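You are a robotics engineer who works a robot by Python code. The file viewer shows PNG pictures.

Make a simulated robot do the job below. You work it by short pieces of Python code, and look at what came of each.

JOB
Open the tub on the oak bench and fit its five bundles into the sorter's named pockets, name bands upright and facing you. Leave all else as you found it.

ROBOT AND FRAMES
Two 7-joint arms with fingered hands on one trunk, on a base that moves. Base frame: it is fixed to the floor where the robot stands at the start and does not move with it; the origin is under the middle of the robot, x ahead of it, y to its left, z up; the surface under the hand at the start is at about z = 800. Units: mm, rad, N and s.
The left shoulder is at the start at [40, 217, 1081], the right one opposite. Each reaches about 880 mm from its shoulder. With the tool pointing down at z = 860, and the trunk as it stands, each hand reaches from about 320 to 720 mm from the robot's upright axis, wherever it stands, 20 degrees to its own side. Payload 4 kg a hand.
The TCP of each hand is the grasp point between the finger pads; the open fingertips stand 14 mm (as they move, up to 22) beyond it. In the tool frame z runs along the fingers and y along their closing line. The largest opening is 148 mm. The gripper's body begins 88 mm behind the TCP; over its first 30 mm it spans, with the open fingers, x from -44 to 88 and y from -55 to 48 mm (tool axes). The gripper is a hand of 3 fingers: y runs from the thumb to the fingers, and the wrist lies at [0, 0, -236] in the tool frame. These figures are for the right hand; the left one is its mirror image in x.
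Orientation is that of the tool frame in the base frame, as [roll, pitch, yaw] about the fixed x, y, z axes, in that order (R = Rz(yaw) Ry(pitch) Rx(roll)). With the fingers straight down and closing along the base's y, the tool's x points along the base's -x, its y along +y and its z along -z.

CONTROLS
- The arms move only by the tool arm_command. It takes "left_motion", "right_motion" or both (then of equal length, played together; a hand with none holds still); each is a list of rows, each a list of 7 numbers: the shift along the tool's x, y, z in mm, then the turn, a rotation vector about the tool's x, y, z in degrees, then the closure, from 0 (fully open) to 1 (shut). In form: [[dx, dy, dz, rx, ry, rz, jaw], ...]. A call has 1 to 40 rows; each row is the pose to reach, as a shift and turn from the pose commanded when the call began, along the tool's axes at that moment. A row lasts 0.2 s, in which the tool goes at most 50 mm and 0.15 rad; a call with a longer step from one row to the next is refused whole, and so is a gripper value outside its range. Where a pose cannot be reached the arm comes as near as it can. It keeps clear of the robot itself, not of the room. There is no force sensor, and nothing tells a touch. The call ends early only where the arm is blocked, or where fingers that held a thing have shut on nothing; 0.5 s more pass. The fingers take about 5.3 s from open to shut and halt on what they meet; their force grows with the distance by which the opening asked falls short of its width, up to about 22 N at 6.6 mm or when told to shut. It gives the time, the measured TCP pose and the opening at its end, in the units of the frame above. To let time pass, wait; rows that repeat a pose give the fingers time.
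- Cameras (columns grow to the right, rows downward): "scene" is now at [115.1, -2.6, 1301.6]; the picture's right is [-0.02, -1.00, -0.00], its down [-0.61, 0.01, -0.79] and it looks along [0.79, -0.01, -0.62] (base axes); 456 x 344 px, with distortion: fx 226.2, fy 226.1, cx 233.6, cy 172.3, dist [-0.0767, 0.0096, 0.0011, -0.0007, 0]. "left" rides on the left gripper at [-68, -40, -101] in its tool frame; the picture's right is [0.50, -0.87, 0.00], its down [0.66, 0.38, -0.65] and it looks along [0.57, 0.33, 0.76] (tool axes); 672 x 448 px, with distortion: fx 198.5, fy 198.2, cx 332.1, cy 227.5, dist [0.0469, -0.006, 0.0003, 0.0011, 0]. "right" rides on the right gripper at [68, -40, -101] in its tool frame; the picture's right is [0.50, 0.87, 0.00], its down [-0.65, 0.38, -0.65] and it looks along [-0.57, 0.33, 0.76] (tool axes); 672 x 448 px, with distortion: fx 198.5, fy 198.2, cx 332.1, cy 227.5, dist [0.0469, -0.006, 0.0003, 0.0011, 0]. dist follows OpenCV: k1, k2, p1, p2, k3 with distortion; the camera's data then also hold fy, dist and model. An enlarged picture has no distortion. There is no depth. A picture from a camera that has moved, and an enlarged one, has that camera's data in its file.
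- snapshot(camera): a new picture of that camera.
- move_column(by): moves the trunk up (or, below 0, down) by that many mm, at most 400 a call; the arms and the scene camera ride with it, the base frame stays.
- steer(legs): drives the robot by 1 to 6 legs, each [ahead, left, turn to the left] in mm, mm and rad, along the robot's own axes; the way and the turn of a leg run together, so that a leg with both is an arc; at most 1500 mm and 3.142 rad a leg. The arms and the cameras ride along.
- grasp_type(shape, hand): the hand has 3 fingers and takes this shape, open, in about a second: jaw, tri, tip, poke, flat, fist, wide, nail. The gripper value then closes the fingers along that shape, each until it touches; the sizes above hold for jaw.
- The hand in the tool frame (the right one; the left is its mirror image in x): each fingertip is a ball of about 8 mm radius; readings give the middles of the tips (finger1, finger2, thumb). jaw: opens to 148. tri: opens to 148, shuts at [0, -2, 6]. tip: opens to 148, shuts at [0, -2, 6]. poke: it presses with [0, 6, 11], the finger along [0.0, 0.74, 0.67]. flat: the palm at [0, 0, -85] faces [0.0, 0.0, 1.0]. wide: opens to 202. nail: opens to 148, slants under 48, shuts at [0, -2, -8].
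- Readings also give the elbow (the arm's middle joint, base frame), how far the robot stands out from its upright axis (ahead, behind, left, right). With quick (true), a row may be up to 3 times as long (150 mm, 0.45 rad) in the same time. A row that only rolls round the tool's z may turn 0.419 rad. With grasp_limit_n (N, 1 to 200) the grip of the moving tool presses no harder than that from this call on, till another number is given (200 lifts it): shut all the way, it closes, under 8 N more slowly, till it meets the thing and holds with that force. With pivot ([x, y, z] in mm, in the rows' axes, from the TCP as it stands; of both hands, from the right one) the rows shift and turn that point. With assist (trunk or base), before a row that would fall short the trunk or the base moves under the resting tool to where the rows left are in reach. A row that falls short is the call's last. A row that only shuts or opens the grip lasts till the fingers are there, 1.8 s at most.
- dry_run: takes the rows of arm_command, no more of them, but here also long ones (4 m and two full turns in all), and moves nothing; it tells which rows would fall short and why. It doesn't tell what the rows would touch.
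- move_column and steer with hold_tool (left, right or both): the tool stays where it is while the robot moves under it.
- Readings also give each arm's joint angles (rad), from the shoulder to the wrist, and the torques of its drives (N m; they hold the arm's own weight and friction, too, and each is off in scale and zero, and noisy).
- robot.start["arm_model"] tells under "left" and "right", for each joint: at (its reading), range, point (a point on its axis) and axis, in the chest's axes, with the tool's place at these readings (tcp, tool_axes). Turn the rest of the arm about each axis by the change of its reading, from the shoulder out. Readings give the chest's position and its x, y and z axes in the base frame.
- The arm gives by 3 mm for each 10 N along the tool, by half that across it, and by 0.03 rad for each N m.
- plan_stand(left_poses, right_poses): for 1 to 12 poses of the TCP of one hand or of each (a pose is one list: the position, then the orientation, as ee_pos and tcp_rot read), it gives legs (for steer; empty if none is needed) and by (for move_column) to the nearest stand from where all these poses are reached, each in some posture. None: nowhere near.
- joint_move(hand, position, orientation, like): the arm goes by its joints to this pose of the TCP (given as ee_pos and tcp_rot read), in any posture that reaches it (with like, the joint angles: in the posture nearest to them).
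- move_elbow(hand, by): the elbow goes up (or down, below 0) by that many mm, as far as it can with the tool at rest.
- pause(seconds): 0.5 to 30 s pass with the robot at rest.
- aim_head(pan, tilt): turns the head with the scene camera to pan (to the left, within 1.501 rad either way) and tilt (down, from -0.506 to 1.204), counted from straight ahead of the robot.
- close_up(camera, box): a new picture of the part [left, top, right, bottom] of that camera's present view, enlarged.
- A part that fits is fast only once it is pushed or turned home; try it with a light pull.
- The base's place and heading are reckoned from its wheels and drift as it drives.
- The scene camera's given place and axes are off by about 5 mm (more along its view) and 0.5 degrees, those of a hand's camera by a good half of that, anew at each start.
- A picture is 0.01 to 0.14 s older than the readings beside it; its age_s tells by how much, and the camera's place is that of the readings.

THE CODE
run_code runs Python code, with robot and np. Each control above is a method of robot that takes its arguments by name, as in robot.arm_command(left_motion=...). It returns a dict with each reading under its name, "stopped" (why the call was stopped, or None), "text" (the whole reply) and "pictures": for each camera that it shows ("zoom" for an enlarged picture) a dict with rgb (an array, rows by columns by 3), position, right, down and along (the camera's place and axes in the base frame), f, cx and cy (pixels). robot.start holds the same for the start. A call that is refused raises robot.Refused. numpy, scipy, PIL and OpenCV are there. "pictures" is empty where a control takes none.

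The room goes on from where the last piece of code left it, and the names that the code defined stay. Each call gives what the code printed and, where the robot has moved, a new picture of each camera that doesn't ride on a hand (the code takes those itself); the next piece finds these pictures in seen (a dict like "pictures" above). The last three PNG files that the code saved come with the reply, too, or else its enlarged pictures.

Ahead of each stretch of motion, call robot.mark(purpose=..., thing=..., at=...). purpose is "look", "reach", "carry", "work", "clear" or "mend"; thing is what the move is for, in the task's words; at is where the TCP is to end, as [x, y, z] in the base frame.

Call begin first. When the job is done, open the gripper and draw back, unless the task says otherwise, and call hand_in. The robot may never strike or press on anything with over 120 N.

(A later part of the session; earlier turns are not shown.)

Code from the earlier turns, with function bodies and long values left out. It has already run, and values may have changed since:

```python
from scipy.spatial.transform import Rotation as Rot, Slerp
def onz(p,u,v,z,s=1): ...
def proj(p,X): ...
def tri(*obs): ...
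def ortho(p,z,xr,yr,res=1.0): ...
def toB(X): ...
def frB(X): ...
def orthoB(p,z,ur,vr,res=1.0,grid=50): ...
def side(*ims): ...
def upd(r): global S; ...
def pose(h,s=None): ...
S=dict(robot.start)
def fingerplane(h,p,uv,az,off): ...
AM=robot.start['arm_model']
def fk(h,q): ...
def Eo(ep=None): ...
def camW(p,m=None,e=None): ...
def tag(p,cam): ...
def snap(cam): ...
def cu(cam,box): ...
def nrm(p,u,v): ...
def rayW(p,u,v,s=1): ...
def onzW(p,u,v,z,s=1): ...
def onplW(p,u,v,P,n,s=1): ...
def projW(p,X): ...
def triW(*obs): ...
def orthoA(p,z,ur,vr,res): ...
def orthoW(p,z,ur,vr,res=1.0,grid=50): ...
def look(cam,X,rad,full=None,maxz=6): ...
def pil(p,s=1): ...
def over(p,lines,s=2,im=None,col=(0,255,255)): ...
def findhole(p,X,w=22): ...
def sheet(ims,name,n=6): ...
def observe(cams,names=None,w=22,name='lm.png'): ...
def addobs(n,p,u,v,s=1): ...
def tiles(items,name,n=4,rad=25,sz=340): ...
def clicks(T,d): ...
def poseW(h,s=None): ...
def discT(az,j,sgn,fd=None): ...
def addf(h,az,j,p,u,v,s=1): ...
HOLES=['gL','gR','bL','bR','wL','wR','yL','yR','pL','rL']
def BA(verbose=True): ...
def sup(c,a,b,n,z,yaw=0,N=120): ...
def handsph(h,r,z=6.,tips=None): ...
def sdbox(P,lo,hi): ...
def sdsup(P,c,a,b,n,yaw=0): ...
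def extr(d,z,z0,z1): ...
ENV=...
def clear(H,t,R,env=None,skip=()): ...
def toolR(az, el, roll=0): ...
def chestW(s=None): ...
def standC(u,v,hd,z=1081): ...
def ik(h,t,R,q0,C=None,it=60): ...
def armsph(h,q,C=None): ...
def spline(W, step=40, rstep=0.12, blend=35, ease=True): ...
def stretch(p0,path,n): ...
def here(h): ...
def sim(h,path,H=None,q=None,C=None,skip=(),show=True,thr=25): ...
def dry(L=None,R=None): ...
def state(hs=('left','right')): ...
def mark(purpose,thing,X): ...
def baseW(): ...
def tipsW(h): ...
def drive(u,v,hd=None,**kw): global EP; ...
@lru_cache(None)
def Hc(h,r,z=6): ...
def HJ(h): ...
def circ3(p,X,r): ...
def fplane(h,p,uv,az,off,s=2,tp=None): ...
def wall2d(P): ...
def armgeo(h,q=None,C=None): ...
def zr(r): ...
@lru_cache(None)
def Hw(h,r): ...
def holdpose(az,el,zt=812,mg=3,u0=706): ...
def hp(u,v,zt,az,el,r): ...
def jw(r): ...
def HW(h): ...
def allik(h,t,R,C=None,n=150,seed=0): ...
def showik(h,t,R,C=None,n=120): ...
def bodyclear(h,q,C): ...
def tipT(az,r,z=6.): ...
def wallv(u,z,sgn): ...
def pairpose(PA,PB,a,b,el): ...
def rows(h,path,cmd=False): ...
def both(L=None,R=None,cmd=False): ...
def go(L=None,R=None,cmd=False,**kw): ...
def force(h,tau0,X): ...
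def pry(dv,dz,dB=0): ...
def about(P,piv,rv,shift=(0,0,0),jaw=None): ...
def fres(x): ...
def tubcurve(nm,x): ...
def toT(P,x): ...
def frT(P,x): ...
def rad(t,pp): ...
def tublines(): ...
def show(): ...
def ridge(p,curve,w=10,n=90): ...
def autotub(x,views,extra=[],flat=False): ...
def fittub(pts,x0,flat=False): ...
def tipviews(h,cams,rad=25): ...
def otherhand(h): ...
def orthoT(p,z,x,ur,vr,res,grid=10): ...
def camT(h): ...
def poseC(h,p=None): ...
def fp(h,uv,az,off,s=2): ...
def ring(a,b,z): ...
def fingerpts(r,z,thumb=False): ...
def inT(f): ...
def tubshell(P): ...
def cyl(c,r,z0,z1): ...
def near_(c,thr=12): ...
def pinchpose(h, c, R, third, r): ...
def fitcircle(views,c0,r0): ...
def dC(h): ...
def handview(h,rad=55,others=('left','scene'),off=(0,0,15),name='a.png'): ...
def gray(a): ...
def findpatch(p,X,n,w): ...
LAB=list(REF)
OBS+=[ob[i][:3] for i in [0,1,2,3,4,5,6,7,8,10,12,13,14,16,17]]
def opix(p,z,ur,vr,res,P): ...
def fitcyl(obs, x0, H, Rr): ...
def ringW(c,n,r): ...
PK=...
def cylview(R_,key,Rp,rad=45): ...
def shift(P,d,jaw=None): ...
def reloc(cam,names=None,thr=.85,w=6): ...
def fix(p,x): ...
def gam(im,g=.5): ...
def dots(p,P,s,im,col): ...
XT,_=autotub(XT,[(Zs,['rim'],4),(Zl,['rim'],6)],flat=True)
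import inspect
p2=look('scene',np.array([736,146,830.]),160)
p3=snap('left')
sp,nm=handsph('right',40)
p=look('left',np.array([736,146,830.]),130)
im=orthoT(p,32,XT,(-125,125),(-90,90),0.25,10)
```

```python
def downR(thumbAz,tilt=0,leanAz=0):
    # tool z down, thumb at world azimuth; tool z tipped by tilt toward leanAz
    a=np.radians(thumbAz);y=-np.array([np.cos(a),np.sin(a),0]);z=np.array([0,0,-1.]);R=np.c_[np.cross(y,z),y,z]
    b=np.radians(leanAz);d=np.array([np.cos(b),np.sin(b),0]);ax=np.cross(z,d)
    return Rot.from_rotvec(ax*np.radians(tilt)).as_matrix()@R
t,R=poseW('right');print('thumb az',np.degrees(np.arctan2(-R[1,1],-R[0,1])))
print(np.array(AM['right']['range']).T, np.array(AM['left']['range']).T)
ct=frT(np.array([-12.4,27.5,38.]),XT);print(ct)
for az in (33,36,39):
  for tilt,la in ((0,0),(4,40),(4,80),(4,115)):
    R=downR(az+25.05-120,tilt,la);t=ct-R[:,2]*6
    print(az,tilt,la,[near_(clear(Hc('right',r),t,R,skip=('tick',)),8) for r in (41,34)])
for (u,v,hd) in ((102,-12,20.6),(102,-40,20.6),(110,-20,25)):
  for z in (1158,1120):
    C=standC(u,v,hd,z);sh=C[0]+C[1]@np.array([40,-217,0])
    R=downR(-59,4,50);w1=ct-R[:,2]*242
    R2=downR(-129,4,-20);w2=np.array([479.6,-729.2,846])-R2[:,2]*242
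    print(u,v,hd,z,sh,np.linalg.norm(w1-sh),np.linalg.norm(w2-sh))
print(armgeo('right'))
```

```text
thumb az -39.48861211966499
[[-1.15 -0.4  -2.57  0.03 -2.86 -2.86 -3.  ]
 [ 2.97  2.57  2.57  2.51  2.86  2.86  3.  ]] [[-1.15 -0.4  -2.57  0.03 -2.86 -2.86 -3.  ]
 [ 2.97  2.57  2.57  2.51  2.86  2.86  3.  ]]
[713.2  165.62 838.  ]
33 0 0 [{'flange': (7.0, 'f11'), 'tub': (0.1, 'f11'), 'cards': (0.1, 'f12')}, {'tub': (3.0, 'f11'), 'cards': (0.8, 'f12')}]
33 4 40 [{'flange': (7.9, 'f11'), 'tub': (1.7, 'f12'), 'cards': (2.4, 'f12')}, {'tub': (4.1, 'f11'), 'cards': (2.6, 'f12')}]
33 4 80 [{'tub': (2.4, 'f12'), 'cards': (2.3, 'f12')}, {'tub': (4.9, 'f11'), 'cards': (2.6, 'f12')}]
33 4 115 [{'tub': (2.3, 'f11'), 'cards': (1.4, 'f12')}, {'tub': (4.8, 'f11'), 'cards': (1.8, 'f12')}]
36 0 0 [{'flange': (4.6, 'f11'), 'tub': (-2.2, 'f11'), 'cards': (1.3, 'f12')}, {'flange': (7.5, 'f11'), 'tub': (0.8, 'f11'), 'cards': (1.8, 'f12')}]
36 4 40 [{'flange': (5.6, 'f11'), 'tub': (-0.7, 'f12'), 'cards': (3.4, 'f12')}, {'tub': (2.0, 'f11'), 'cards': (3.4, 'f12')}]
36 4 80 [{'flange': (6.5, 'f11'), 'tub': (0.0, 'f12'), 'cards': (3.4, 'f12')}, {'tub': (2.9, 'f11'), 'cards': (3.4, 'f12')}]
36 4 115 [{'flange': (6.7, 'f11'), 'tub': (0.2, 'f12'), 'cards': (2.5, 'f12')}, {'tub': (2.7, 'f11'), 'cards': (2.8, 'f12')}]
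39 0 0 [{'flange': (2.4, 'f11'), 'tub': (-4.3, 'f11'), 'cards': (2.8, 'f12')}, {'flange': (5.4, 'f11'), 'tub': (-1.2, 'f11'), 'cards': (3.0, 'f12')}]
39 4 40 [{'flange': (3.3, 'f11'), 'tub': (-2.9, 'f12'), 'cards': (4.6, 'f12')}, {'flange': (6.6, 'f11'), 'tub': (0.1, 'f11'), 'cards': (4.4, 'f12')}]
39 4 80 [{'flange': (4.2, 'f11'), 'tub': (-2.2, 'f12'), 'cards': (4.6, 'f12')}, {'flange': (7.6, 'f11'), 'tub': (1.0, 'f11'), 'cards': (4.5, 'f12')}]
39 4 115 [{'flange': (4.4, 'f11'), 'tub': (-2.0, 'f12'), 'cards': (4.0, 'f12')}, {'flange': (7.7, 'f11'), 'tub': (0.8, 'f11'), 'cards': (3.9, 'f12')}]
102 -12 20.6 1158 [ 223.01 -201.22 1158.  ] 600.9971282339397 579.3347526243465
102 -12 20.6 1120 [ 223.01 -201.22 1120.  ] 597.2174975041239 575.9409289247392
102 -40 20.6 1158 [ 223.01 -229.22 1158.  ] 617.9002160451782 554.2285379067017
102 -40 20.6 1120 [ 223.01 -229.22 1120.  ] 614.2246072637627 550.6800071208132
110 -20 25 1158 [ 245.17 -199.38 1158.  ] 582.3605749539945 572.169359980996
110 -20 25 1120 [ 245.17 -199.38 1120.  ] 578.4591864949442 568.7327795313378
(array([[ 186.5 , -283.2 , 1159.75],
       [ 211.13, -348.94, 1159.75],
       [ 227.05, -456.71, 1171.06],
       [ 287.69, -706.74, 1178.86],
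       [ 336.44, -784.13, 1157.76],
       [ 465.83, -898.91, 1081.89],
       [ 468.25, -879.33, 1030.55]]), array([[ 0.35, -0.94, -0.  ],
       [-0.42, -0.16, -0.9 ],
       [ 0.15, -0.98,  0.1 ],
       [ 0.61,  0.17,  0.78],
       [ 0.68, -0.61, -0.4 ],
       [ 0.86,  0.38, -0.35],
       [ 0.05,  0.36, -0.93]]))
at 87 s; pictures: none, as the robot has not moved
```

```python
Rt=downR(33+25.05-120,4,75);tt=ct-Rt[:,2]*6
dv=146.5
P0=here('right');j41=jw(41.5)
print(P0[2],j41)
j41=P0[2]
pre=(tt+np.array([-5,-dv-8,95]),Rt,j41)
Wr=[P0,shift(P0,(0,-8,65)),(np.array([500,-560,985.]),downR(-55,14,70),j41),(np.array([610,-220,975.]),downR(-60,10,50),j41),pre]
pr=spline(Wr,step=48,rstep=0.13,blend=60)
L0=here('left')
Lp=(np.array([500,140,1030.]),L0[1],L0[2])
pl=spline([L0,Lp],step=25)
print(len(pr),len(pl))
ENV['milk']=cyl(PK['milk'][:2],21,800,852)
ENV.pop('other',None)
qr=sim('right',pr,HW('right'),thr=40)
ql=sim('left',pl,HJ('left'),thr=40)
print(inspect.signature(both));P=both(pl,pr);print({k:len(v) for k,v in P.items()},[p[0].round() for p in P['left']][:12])
dry(L=pl,R=pr)
```

```text
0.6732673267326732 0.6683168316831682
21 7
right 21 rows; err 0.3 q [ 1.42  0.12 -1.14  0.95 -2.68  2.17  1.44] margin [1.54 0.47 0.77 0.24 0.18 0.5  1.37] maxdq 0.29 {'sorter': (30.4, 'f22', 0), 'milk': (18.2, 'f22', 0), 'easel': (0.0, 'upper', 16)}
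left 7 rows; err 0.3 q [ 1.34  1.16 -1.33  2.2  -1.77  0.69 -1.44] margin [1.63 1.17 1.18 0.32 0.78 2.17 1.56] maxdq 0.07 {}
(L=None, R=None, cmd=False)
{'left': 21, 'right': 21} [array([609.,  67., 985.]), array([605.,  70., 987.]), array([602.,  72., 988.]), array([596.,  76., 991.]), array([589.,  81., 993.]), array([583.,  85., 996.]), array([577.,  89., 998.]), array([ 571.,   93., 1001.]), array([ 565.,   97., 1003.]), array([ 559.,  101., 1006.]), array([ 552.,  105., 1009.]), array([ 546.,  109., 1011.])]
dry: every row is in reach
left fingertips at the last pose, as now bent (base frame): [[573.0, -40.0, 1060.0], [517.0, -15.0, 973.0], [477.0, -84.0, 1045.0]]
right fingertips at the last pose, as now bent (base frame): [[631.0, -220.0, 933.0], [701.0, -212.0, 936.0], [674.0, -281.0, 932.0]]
at 87 s; pictures: scene
```

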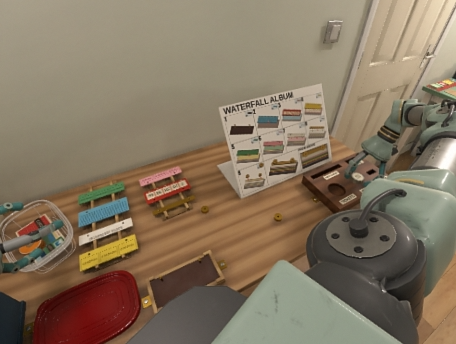

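```python
q=np.array(S['right_joint angles'])
for i,p in enumerate(pr):
    o=ik('right',p[0],p[1],q);q=o[0] if isinstance(o,tuple) else o
    sp,nm=armsph('right',q);d=ENV['easel'](sp[:,:3])-sp[:,3];k=d.argmin()
    print(i,p[0].round(),q.round(2),armgeo('right',q)[0][3].round(),d[k].round(1),nm[k],sp[k].round())
for X in ([600,-600,850],[600,-600,1000],[600,-600,1100],[600,-600,1200],[700,-400,900],[500,-400,1150]): print(X,ENV['easel'](np.array([X],float)))
p=snap('scene')
print([onzW(p,u,v,800,2).round() for u,v in ((483,393),(663,322),(435,331))])
A=onzW(p,483,393,800,2);B=onzW(p,663,322,800,2);n=(B-A)/np.linalg.norm(B-A)
print(onplW(p,439,213,A,n,2),onplW(p,644,168,B,n,2))
```

```text
0 [ 480. -817.  888.] [ 1.06  1.82 -1.66  0.84 -1.3   1.75 -0.6 ] [ 286. -706. 1187.] 117.0 fore [ 471. -901. 1108.   45.]
1 [ 481. -807.  924.] [ 1.01  1.89 -1.5   0.96 -1.39  1.79 -0.51] [ 268. -708. 1207.] 120.1 fore [ 471. -889. 1145.   45.]
2 [ 484. -767.  938.] [ 1.03  1.99 -1.44  1.24 -1.42  1.68 -0.23] [ 237. -709. 1225.] 115.0 fore [ 472. -845. 1160.   45.]
3 [ 488. -721.  949.] [ 1.04  2.05 -1.39  1.49 -1.45  1.59  0.04] [ 216. -707. 1236.] 118.6 fore [ 473. -794. 1172.   45.]
4 [ 491. -675.  959.] [ 1.05  2.09 -1.32  1.7  -1.48  1.52  0.3 ] [ 205. -706. 1244.] 123.5 fore [ 475. -743. 1184.   45.]
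5 [ 495. -629.  969.] [ 1.04  2.1  -1.25  1.87 -1.53  1.49  0.55] [ 203. -704. 1248.] 128.9 fore [ 477. -691. 1196.   45.]
6 [ 499. -584.  979.] [ 1.02  2.08 -1.16  2.02 -1.59  1.48  0.8 ] [ 211. -704. 1249.] 134.1 fore [ 480. -640. 1207.   45.]
7 [ 507. -538.  984.] [ 1.    2.01 -1.05  2.13 -1.65  1.49  1.03] [ 234. -705. 1243.] 132.1 fore [ 487. -591. 1213.   45.]
8 [ 521. -494.  983.] [ 0.96  1.9  -0.94  2.21 -1.74  1.54  1.23] [ 272. -704. 1228.] 122.7 fore [ 500. -543. 1212.   45.]
9 [ 536. -449.  982.] [ 0.92  1.74 -0.81  2.25 -1.87  1.65  1.4 ] [ 320. -696. 1201.] 113.2 fore [ 514. -495. 1212.   45.]
10 [ 550. -404.  980.] [ 0.9   1.54 -0.69  2.27 -2.04  1.86  1.5 ] [ 376. -676. 1158.] 104.3 fore [ 527. -448. 1211.   45.]
11 [ 565. -359.  979.] [ 0.97  1.32 -0.68  2.26 -2.24  2.11  1.53] [ 430. -639. 1117.] 94.6 fore [ 525. -434. 1197.   45.]
12 [ 579. -315.  978.] [ 1.08  1.14 -0.76  2.23 -2.39  2.25  1.56] [ 474. -596. 1099.] 73.9 fore [ 520. -457. 1162.   45.]
13 [ 594. -270.  976.] [ 1.17  1.   -0.86  2.16 -2.5   2.32  1.6 ] [ 509. -552. 1093.] 51.2 fore [ 534. -446. 1142.   45.]
14 [ 609. -225.  974.] [ 1.23  0.86 -0.94  2.07 -2.57  2.36  1.63] [ 534. -507. 1092.] 25.5 upper [ 534. -507. 1092.   55.]
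15 [ 626. -182.  969.] [ 1.27  0.74 -1.    1.95 -2.62  2.36  1.63] [ 553. -463. 1092.] 7.3 upper [ 553. -463. 1092.   55.]
16 [ 644. -139.  962.] [ 1.31  0.61 -1.06  1.79 -2.65  2.34  1.62] [ 565. -418. 1093.] 0.0 upper [ 565. -418. 1093.   55.]
17 [663. -96. 956.] [ 1.34  0.49 -1.1   1.6  -2.67  2.31  1.59] [ 571. -371. 1096.] 26.6 upper [ 571. -371. 1096.   55.]
18 [681. -54. 949.] [ 1.37  0.35 -1.12  1.39 -2.68  2.27  1.55] [ 572. -322. 1102.] 70.9 upper [ 572. -322. 1102.   55.]
19 [699. -11. 942.] [ 1.4   0.21 -1.14  1.12 -2.68  2.21  1.49] [ 565. -268. 1111.] 125.4 upper [ 565. -268. 1111.   55.]
20 [708.  11. 939.] [ 1.42  0.12 -1.14  0.95 -2.68  2.17  1.44] [ 557. -237. 1119.] 158.2 upper [ 557. -237. 1119.   55.]
[600, -600, 850] [15.]
[600, -600, 1000] [15.]
[600, -600, 1100] [18.03]
[600, -600, 1200] [111.02]
[700, -400, 900] [40.]
[500, -400, 1150] [135.74]
[array([ 630., -451.,  800.]), array([ 623., -866.,  800.]), array([ 813., -447.,  800.])]
[ 782.86 -453.68 1060.08] [ 770.38 -868.26 1063.35]
at 87 s; pictures: none, as the robot has not moved
```

```python
_e0=ENV['easel']
_n=np.array([-262,0,148.]);_n/=np.linalg.norm(_n)
ENV['easel']=lambda P:np.maximum(sdbox(P,np.array([615,-875,800.]),np.array([830,-440,1070.])),(P-np.array([618,0,800.]))@_n)
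print(ENV['easel'](np.array([[600,-600,850.],[565,-418,1093],[562,-765,900]])))
mark('reach','ticket roll',tt)
r=go(L=pl,R=pr)
if not r['stopped']:
    p,a=baseW();drive(101.5,p[1]+dv);state()
ob=observe(['scene'],names=HOLES,w=15)
print([(o[0],np.round(o[3],2)) for o in ob])
pil(snap('right'),1.5).save('a.png')
```

```text
[ 40.26 190.25  97.94]
left miss [-0.18  0.64 -0.4 ] [-0.1  -0.05 -0.08]
right miss [-1.36 -0.93  0.01] [ 0.09  0.02 -0.08]
left W [ 499.82  140.64 1029.6 ] z [ 0.67 -0.56 -0.5 ] gap 106.3 [[-52.5, 30.6, 6.8], [54.1, 30.7, 4.9], [-0.3, -62.1, 5.6]] q [1.328, 1.164, -1.312, 2.222, -1.794, 0.7, -1.421] tau [12.12, 1.04, 7.81, 1.5, -0.13, -0.48, 0.1]
right W [706.73   9.78 939.  ] z [ 0.02  0.07 -1.  ] gap 65.9 [[35.9, 21.0, 5.4], [-34.3, 19.7, 6.0], [-0.7, -42.1, 6.0]] q [1.489, 0.175, -1.309, 1.023, -2.449, 2.044, 1.576] tau [22.98, 0.42, 5.34, 0.67, 0.07, 0.22, -0.03]
stopped None base [100.98 -10.46] 20.298210259237706 t 94.5
left W [ 498.89  288.62 1028.9 ] z [ 0.67 -0.56 -0.5 ] gap 106.3 [[-52.5, 30.6, 6.8], [54.1, 30.7, 4.9], [-0.3, -62.1, 5.6]] q [1.326, 1.166, -1.312, 2.22, -1.792, 0.7, -1.421] tau [11.98, 0.64, 7.88, 1.28, -0.08, -0.4, 0.11]
right W [706.56 156.33 939.9 ] z [ 0.02  0.07 -1.  ] gap 65.9 [[35.9, 21.0, 5.4], [-34.3, 19.7, 6.0], [-0.7, -42.1, 6.0]] q [1.489, 0.173, -1.311, 1.021, -2.449, 2.044, 1.576] tau [23.73, 0.61, 5.58, 0.34, -0.04, 0.26, 0.05]
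[('gL', np.float64(11.22)), ('gR', np.float64(10.7)), ('bL', np.float64(12.0)), ('bR', np.float64(12.16)), ('wL', np.float64(12.22)), ('wR', np.float64(12.22)), ('yL', np.float64(12.2)), ('yR', np.float64(12.17)), ('pL', np.float64(4.11)), ('rL', np.float64(12.04))]
at 95 s; pictures: scene, lm.png, a.png
```

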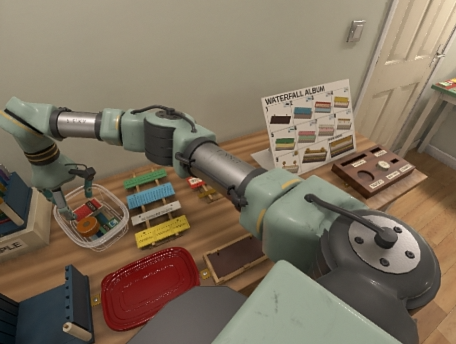

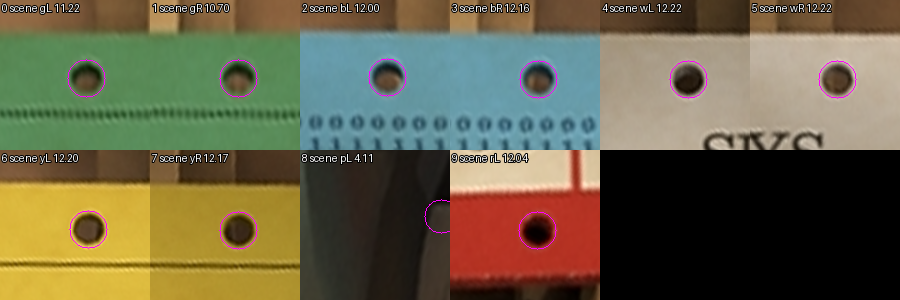

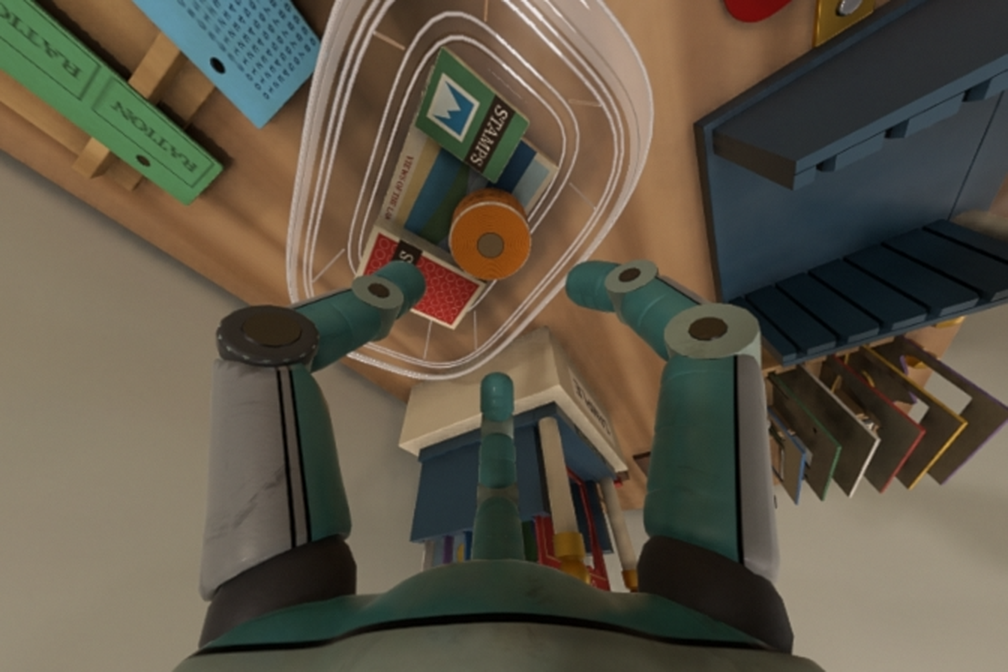

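```python
OBS+=[o[:3] for o in ob if o[3]>10.3]
ob=observe(['scene'],names=LAB,w=8);print([(o[0],np.round(o[3],2)) for o in ob])
OBS+=[o[:3] for o in ob if o[3]>0.85]
BA(1);print(baseW());state()
top=frT(np.array([-12.4,27.5,42.5]),XT)
ps=[look(c,top,60) for c in ('right','left','scene')]
ims=[over(p,[ringW(top,np.array([0,0,1.]),27.5)],1.5 if i<2 else 1.95) for i,p in enumerate(ps)]
ims[0].save('a.png');side(ims[1],ims[2]).save('b.png')
oo=[orthoT(p,42.5,XT,(-50,30),(-10,70),0.16,10) for p in ps];side(*oo).save('c.png')
```

```text
[('tiL', np.float64(0.99)), ('tiR', np.float64(0.98)), ('miL', np.float64(0.98)), ('miR', np.float64(0.98)), ('stL', np.float64(0.98)), ('stR', np.float64(0.97)), ('poL', np.float64(0.98)), ('poR', np.float64(0.98)), ('caL', np.float64(0.99)), ('caR', np.float64(0.98))]
rms 0.46 worst [(72, 'tabroot', 'right', 1.1), (43, 'gL', 'right', 1.1), (56, 'sT', 'right', 1.1), (28, 'sT', 'right', 1.0)] epoch 3 [ 0.15 -0.81  0.2 ]
scene [ 0.05 -1.23 -5.76  0.51 -0.29 -0.08] sd [0.67 0.92 0.49 0.07 0.06 0.03]
left [-2.11  3.4   6.83  0.18  0.08  0.28] sd [0.6  0.53 0.55 0.13 0.16 0.12]
right [-0.1  -3.53 -0.59  0.07  0.12  0.32] sd [0.52 0.53 0.53 0.09 0.11 0.11]
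FD [ 66.97 -48.75   8.46  78.55 -17.04   8.06] [0.22 0.31 0.09 0.47 0.34 0.8  0.17 0.52 0.53 0.13 0.1  0.21 0.39 0.12]
(array([101.67,  -7.73]), np.float64(0.3535322520834661))
left W [ 499.81  291.05 1028.9 ] z [ 0.67 -0.56 -0.5 ] gap 106.3 [[-52.5, 30.6, 6.8], [54.1, 30.7, 4.9], [-0.3, -62.1, 5.6]] q [1.326, 1.166, -1.312, 2.22, -1.792, 0.7, -1.421] tau [11.98, 0.64, 7.88, 1.28, -0.08, -0.4, 0.11]
right W [707.38 158.61 939.9 ] z [ 0.02  0.07 -1.  ] gap 65.9 [[35.9, 21.0, 5.4], [-34.3, 19.7, 6.0], [-0.7, -42.1, 6.0]] q [1.489, 0.173, -1.311, 1.021, -2.449, 2.044, 1.576] tau [23.73, 0.61, 5.58, 0.34, -0.04, 0.26, 0.05]
at 95 s; pictures: a.png, b.png, c.png
```

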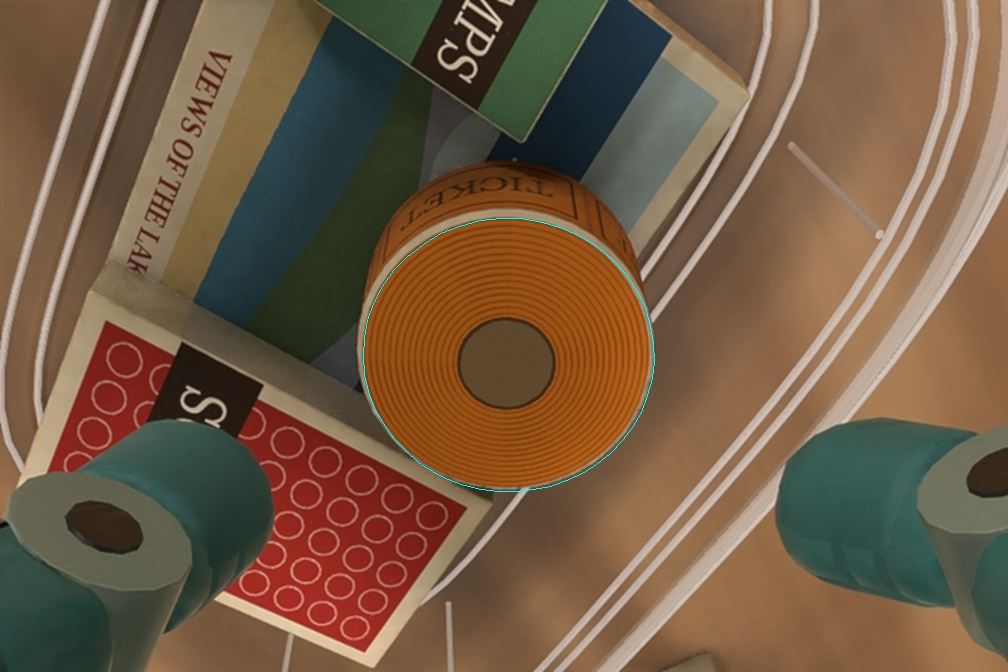

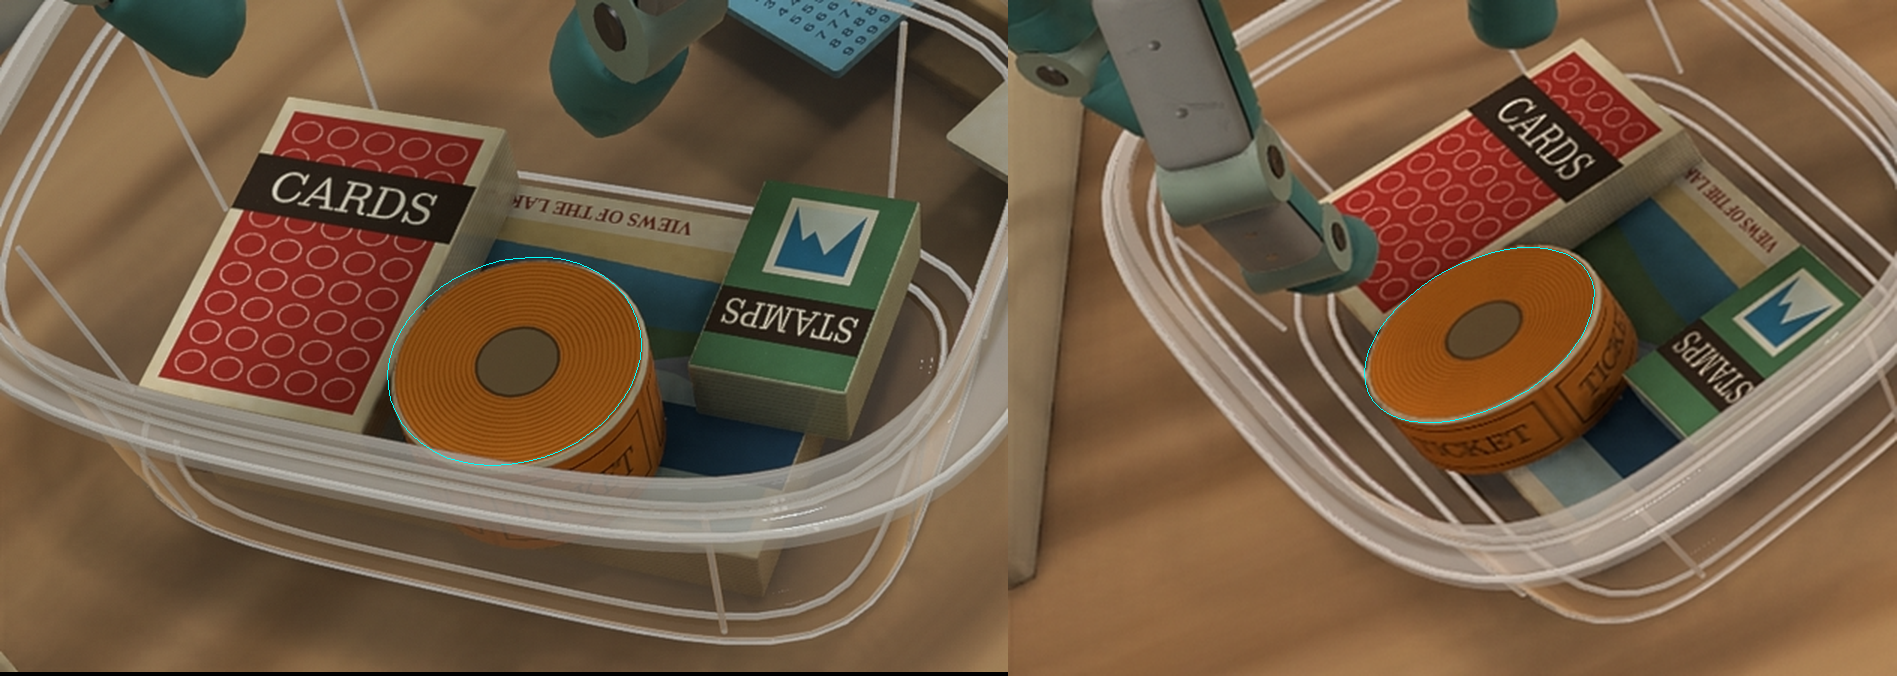

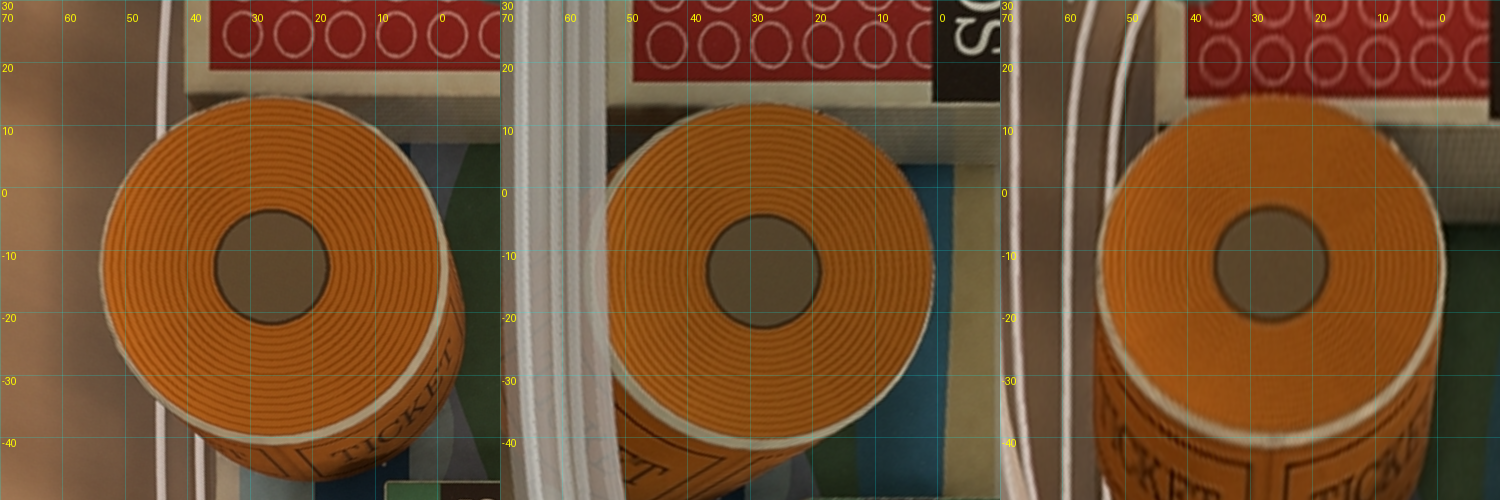

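```python
ct=frT(np.array([-12.9,26.3,37.3]),XT);tt=ct-Rt[:,2]*6
P0=here('right');Pg=(tt,Rt,P0[2])
pr=spline([P0,shift(Pg,(-1,-2,45)),Pg+(0.5,)],step=35,blend=20)
print([p[0].round() for p in pr])
sim('right',pr,HW('right'),thr=15)
```

```text
[array([709., 160., 919.]), array([712., 162., 888.]), array([713., 163., 869.]), array([713., 164., 852.]), array([713., 164., 843.])]
right 5 rows; err 0.1 q [ 1.33  0.11 -1.29  0.87 -2.49  1.85  1.57] margin [1.48 0.51 1.25 0.83 0.38 0.82 1.43] maxdq 0.06 {'tub': (3.4, 'f11', 4), 'flange': (10.0, 'f11', 4), 'cards': (1.3, 'f12', 4), 'tick': (3.2, 'f12', 4), 'post': (12.2, 'f22', 4)}
at 95 s; pictures: none, as the robot has not moved
```

```python
r=go(R=pr)
print(toT(tipsW('right'),XT))
top=frT(np.array([-12.7,26.7,42.5]),XT)
ps=[look(c,top,65) for c in ('right','left','scene')]
ims=[over(p,[ringW(top,np.array([0,0,1.]),27.5)],1.5 if i<2 else 1.95) for i,p in enumerate(ps)]
ims[0].save('a.png');side(ims[1],ims[2]).save('b.png')
```

```text
right miss [-0.69 -0.94  0.11] [ 0.14  0.05 -0.18]
right W [712.46 162.98 843.4 ] z [ 0.02  0.07 -1.  ] gap 65.9 [[35.9, 21.0, 5.4], [-34.3, 19.7, 6.0], [-0.7, -42.1, 6.0]] q [1.332, 0.127, -1.306, 0.916, -2.478, 1.857, 1.602] tau [22.74, 0.08, 5.24, 1.25, -0.09, 0.07, 0.07]
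[[-50.82  44.95  37.42]
 [ 19.31  47.04  40.12]
 [-11.1  -16.2   35.2 ]]
at 96 s; pictures: scene, a.png, b.png
```

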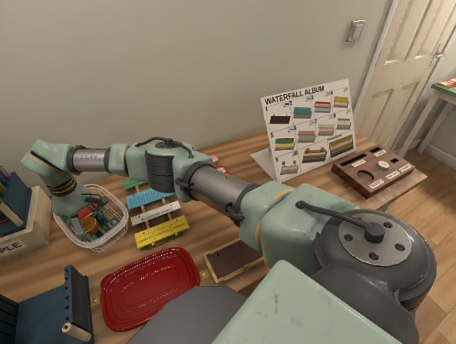

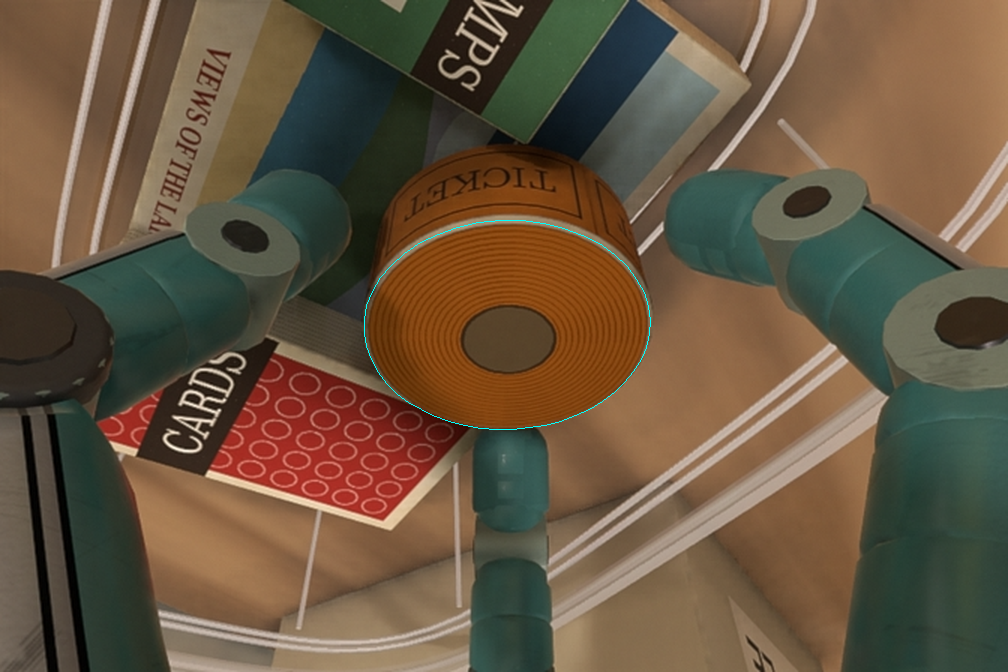

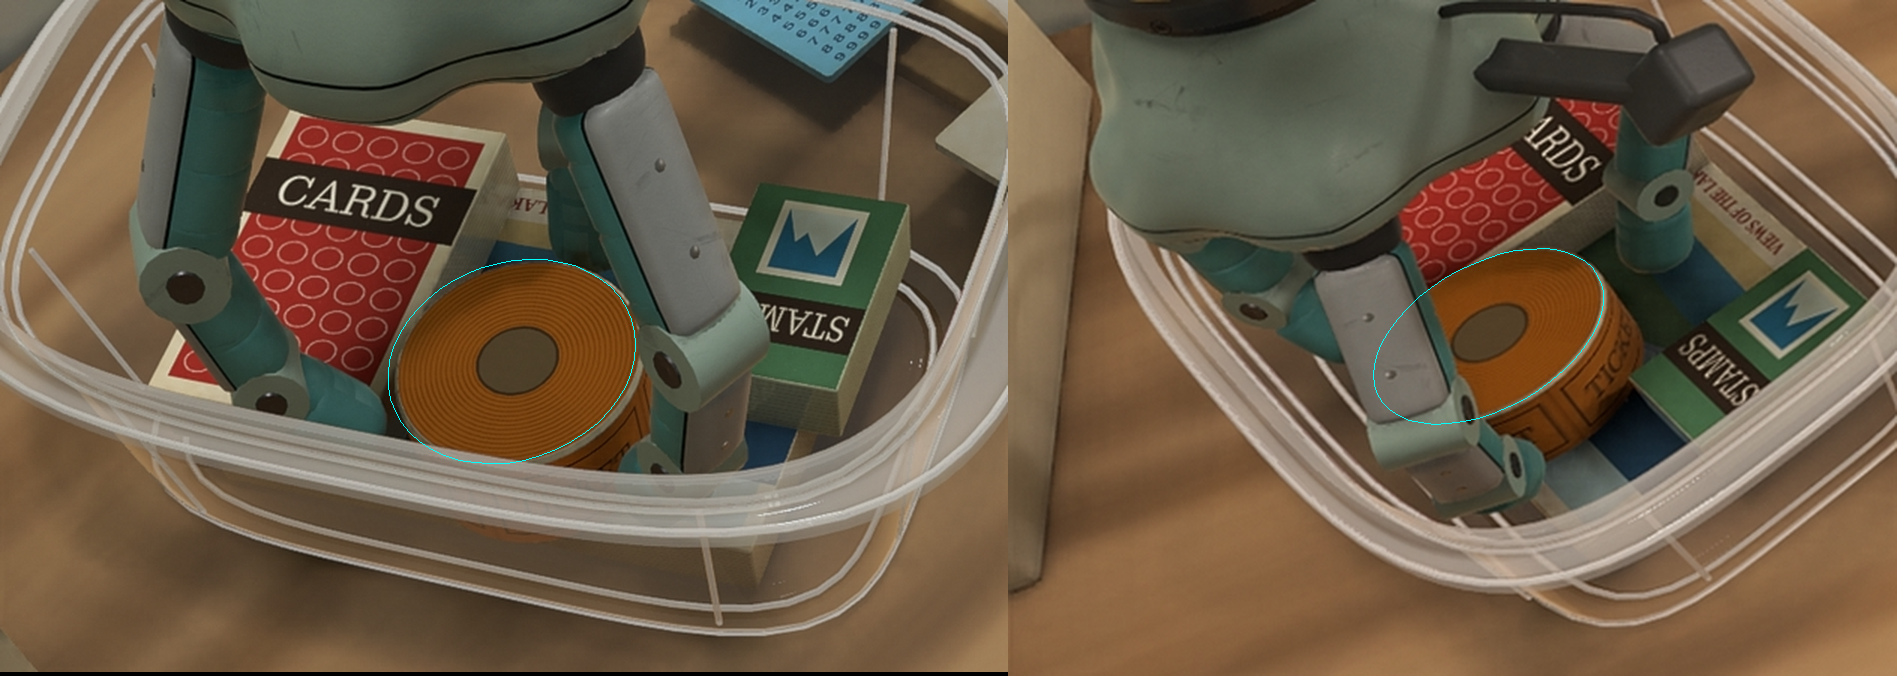

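```python
Rt2=downR(33+25.05-120,2,75);ct2=frT(np.array([-12.9,26.3,37.0]),XT)
Pc=(ct2-Rt2[:,2]*6,Rt2,jw(26))
r=go(R=[Pc,Pc,Pc],cmd=True,grasp_limit_n=12)
print(toT(tipsW('right'),XT));print(r['text'][:400])
ps=[look(c,top,65) for c in ('right','left','scene')]
ims=[over(p,[ringW(top,np.array([0,0,1.]),27.5)],1.5 if i<2 else 1.95) for i,p in enumerate(ps)]
ims[0].save('a.png');side(ims[1],ims[2]).save('b.png')
```

```text
right miss [ 0.33 -1.16 -0.8 ] [ 0.16 -0.05 -0.06]
right W [713.54 162.96 842.2 ] z [ 0.01  0.04 -1.  ] gap 52.1 [[29.2, 17.1, 4.6], [-28.3, 17.4, 5.0], [0.6, -32.7, 5.3]] q [1.346, 0.098, -1.326, 0.859, -2.477, 1.874, 1.573] tau [23.91, -0.76, 5.02, 0.99, -0.01, 0.19, -0.03]
[[-43.15  40.66  37.32]
 [ 14.25  43.9   38.42]
 [-12.01  -7.58  35.99]]
time_s: 97.3
left_ee_pos: [571.1, 94.3, 1028.5]
left_tcp_rot: [-2.601, 0.953, 2.721]
left_finger_gap: 106.3
left_shape: jaw
left_fingertips: [[-52.5, 30.6, 6.8], [54.1, 30.7, 4.9], [-0.3, -62.1, 5.6]]
left_joint angles: [1.326, 1.166, -1.312, 2.22, -1.791, 0.7, -1.424]
left_joint torques: [11.51, 1.95, 7.83, 1.42, -0.09, -0.47, 0.08]
left_elbow: [299.2, 494.2, 1129.0]
right_ee_pos: [725.4, -97.7,
at 97 s; pictures: scene, a.png, b.png
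```

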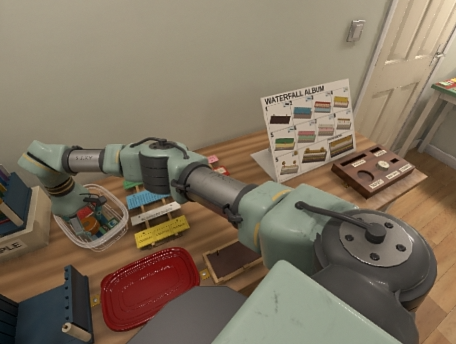

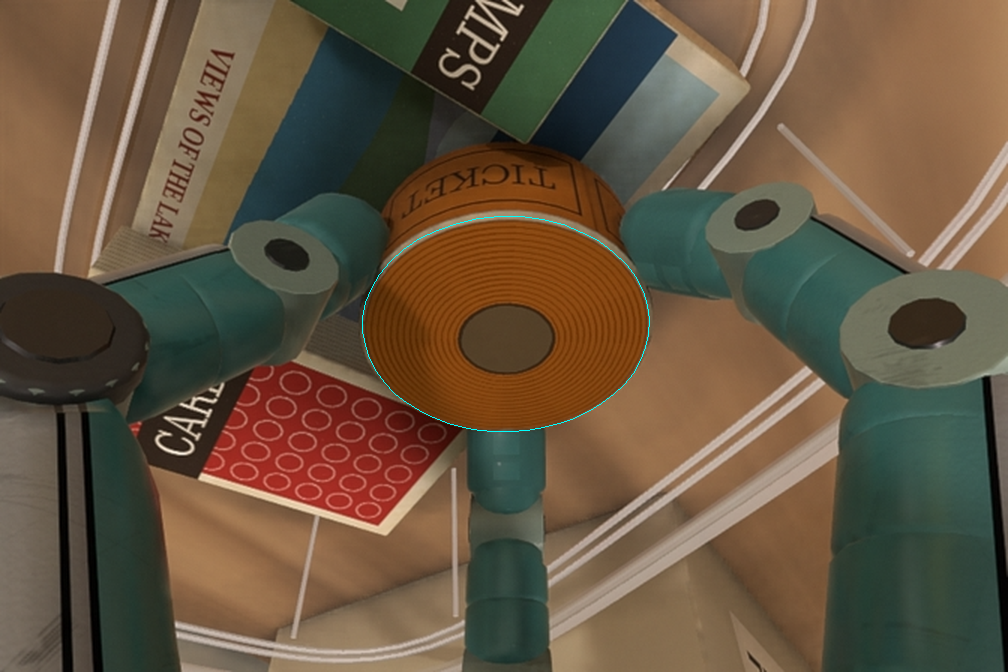

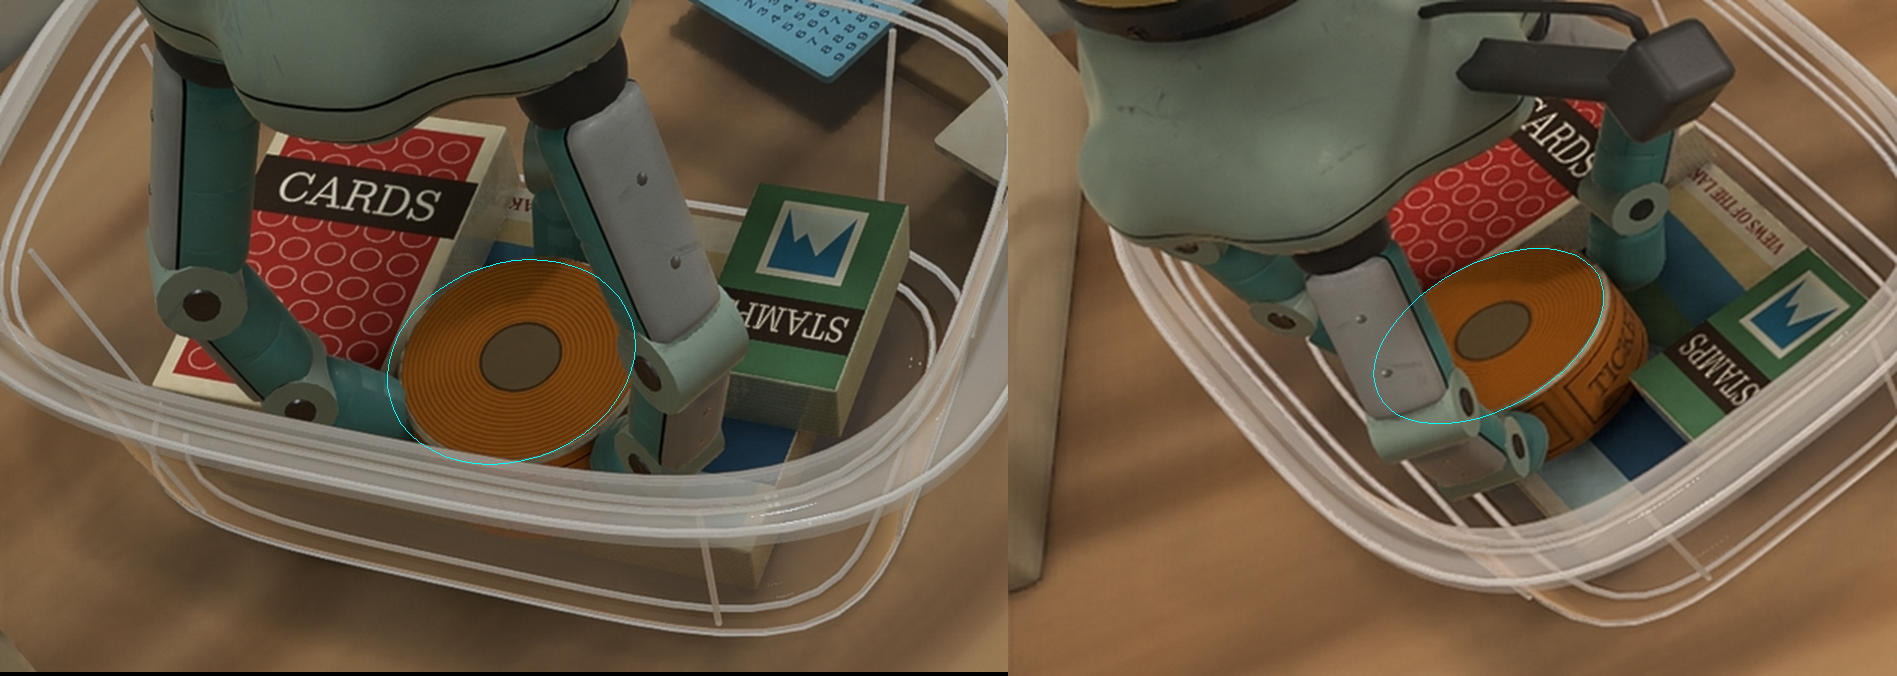

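```python
from PIL import Image,ImageDraw
import cv2
def unwrap(p,c,r,h,a0,a1,Rm=np.eye(3),res=0.1):
    n=int(np.radians(a1-a0)*r/res);A=np.radians(np.linspace(a0,a1,n));Z=np.arange(2,-h-2,-res)
    P=np.stack([r*np.cos(A)[None]+0*Z[:,None],r*np.sin(A)[None]+0*Z[:,None],0*A[None]+Z[:,None]],-1).reshape(-1,3)@Rm.T+c
    uv=np.array(projW(p,P),np.float32).reshape(len(Z),n,2)
    im=Image.fromarray(cv2.remap(np.ascontiguousarray(p['rgb']).astype(np.uint8),uv[...,0],uv[...,1],cv2.INTER_LINEAR));d=ImageDraw.Draw(im)
    for a in range(int(np.ceil(a0/10)*10),a1,10):
        x=(a-a0)/(a1-a0)*(n-1);d.line([x,0,x,14],fill=(0,255,255));d.text((x+2,2),str(a),fill=(255,255,0))
    return im
pR=ps[0];c=onzW(pR,506.5,338,top[2],1.5);print(c,toT(c,XT))
gam(unwrap(pR,c,27.8,27,170,320),0.7).save('a.png')
t,R=poseW('right');TK=dict(top=R.T@(c-t),n=R.T@np.array([0,0,1.]));print(TK)
Rp=Rot.from_euler('z',20,degrees=True).as_matrix()@R
tp=np.array([479.6,-729.2,835.8-12+27])-Rp@TK['top']
P0=here('right');j=P0[2]
Wr=[P0,shift(P0,(0,-3,20))+(0.4,),shift(P0,(-3,-12,85)),(np.array([640,-100,955.]),downR(-58,4,60),j),(np.array([510,-560,945.]),downR(-46,3,80),j),(tp+np.array([2,12,65]),Rp,j),(tp+np.array([0,0,26]),Rp,j,0.5)]
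pr=spline(Wr,step=48,rstep=0.12,blend=50)
ENV.pop('tick',None)
sim('right',pr,Hc('right',34),thr=30);dry(R=pr)
```

```text
[713.04 164.39 842.5 ] [-13.08  26.45  42.5 ]
{'top': array([-0.23,  1.5 , -0.25]), 'n': array([-0.03,  0.03, -1.  ])}
right 24 rows; err 0.2 q [ 1.26  1.82 -1.7   0.88 -1.66  1.57 -0.38] margin [1.5  0.5  0.86 0.44 0.39 0.74 1.36] maxdq 0.23 {'flange': (17.2, 'f11', 0), 'tub': (11.3, 'f12', 0), 'post': (25.7, 'f22', 0), 'cards': (12.8, 'f12', 0), 'stamps': (24.8, 'f02', 0), 'sorter': (25.6, 'f22', 23)}
dry: every row is in reach
right fingertips at the last pose, as now bent (base frame): [[161.0, -851.0, 873.0], [212.0, -825.0, 874.0], [210.0, -882.0, 872.0]]
at 97 s; pictures: scene, a.png
```

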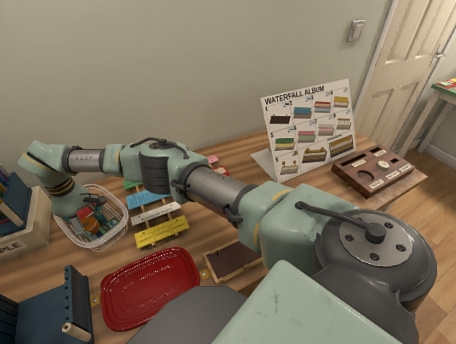

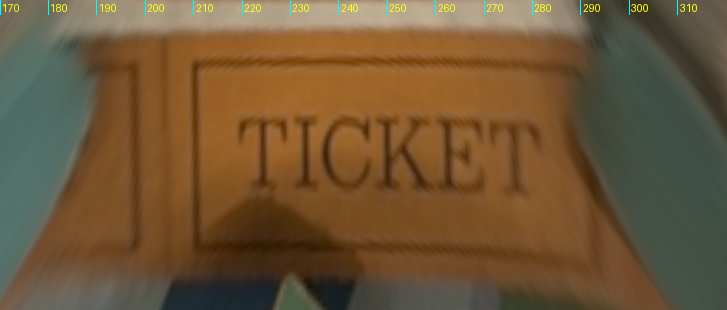

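```python
mark('carry','ticket roll',tp)
r=go(R=pr)
x=reloc('right');print('reloc',x)
t,R=poseW('right');top=t+R@TK['top']
ps=[look(c,top-np.array([0,0,20]),60) for c in ('right','left','scene')]
ims=[over(p,[ringW(top,R@TK['n'],27.5),ringW(PK['tick'],np.array([0,0,1.]),30.5)],1.5 if i<2 else 1.95) for i,p in enumerate(ps)]
ims[0].save('a.png');side(ims[1],ims[2]).save('b.png')
p=look('left',np.array([736,146,830.]),110);pil(p,1.5).save('c.png')
```

```text
right miss [0.07 0.07 2.2 ] [-0.25  0.15  0.11]
right W [ 480.63 -730.3   878.7 ] z [-0.01  0.03 -1.  ] gap 52.1 [[29.6, 16.3, 4.7], [-28.6, 16.1, 5.2], [0.6, -32.7, 5.3]] q [1.255, 1.848, -1.669, 0.935, -1.698, 1.583, -0.347] tau [-1.18, 7.26, 4.95, -2.26, -0.07, 0.16, 0.03]
reloc right ['tiR', 'miL', 'poR'] [-0.32 -1.48  0.65]
reloc [-0.32 -1.48  0.65]
Traceback (most recent call last):
  File "code101", line 6, in <module>
    ims=[over(p,[ringW(top,R@TK['n'],27.5),ringW(PK['tick'],np.array([0,0,1.]),30.5)],1.5 if i<2 else 1.95) for i,p in enumerate(ps)]
         ~~~~^^^^^^^^^^^^^^^^^^^^^^^^^^^^^^^^^^^^^^^^^^^^^^^^^^^^^^^^^^^^^^^^^^^^^^^^^^^^^^^^^^^^^^^^^^^^^^
TypeError: 'NoneType' object is not subscriptable
at 103 s; pictures: scene, lm.png
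```

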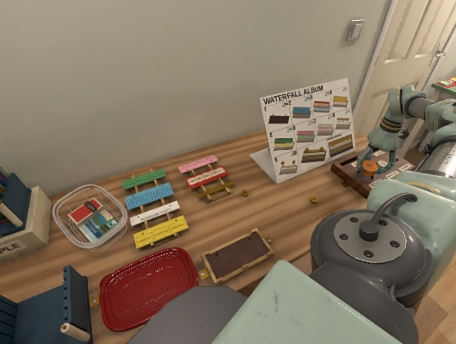

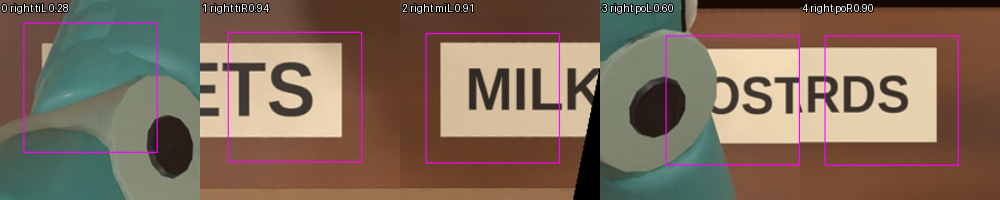

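```python
print([p is None for p in ps])
pR=fix(ps[0],x);pS=look('scene',top-np.array([0,0,20]),60)
n_=R@TK['n']
over(pR,[ringW(top,n_,27.5),ringW(PK['tick'],np.array([0,0,1.]),30.5)],2).save('a.png')
over(pS,[ringW(top,n_,27.5),ringW(top-27*n_,n_,27.5),ringW(PK['tick'],np.array([0,0,1.]),30.5)],2.5).save('b.png')
p=look('left',np.array([736,146,830.]),110);pil(p,1.5).save('c.png')
```

```text
[False, True, False]
at 103 s; pictures: a.png, b.png, c.png
```

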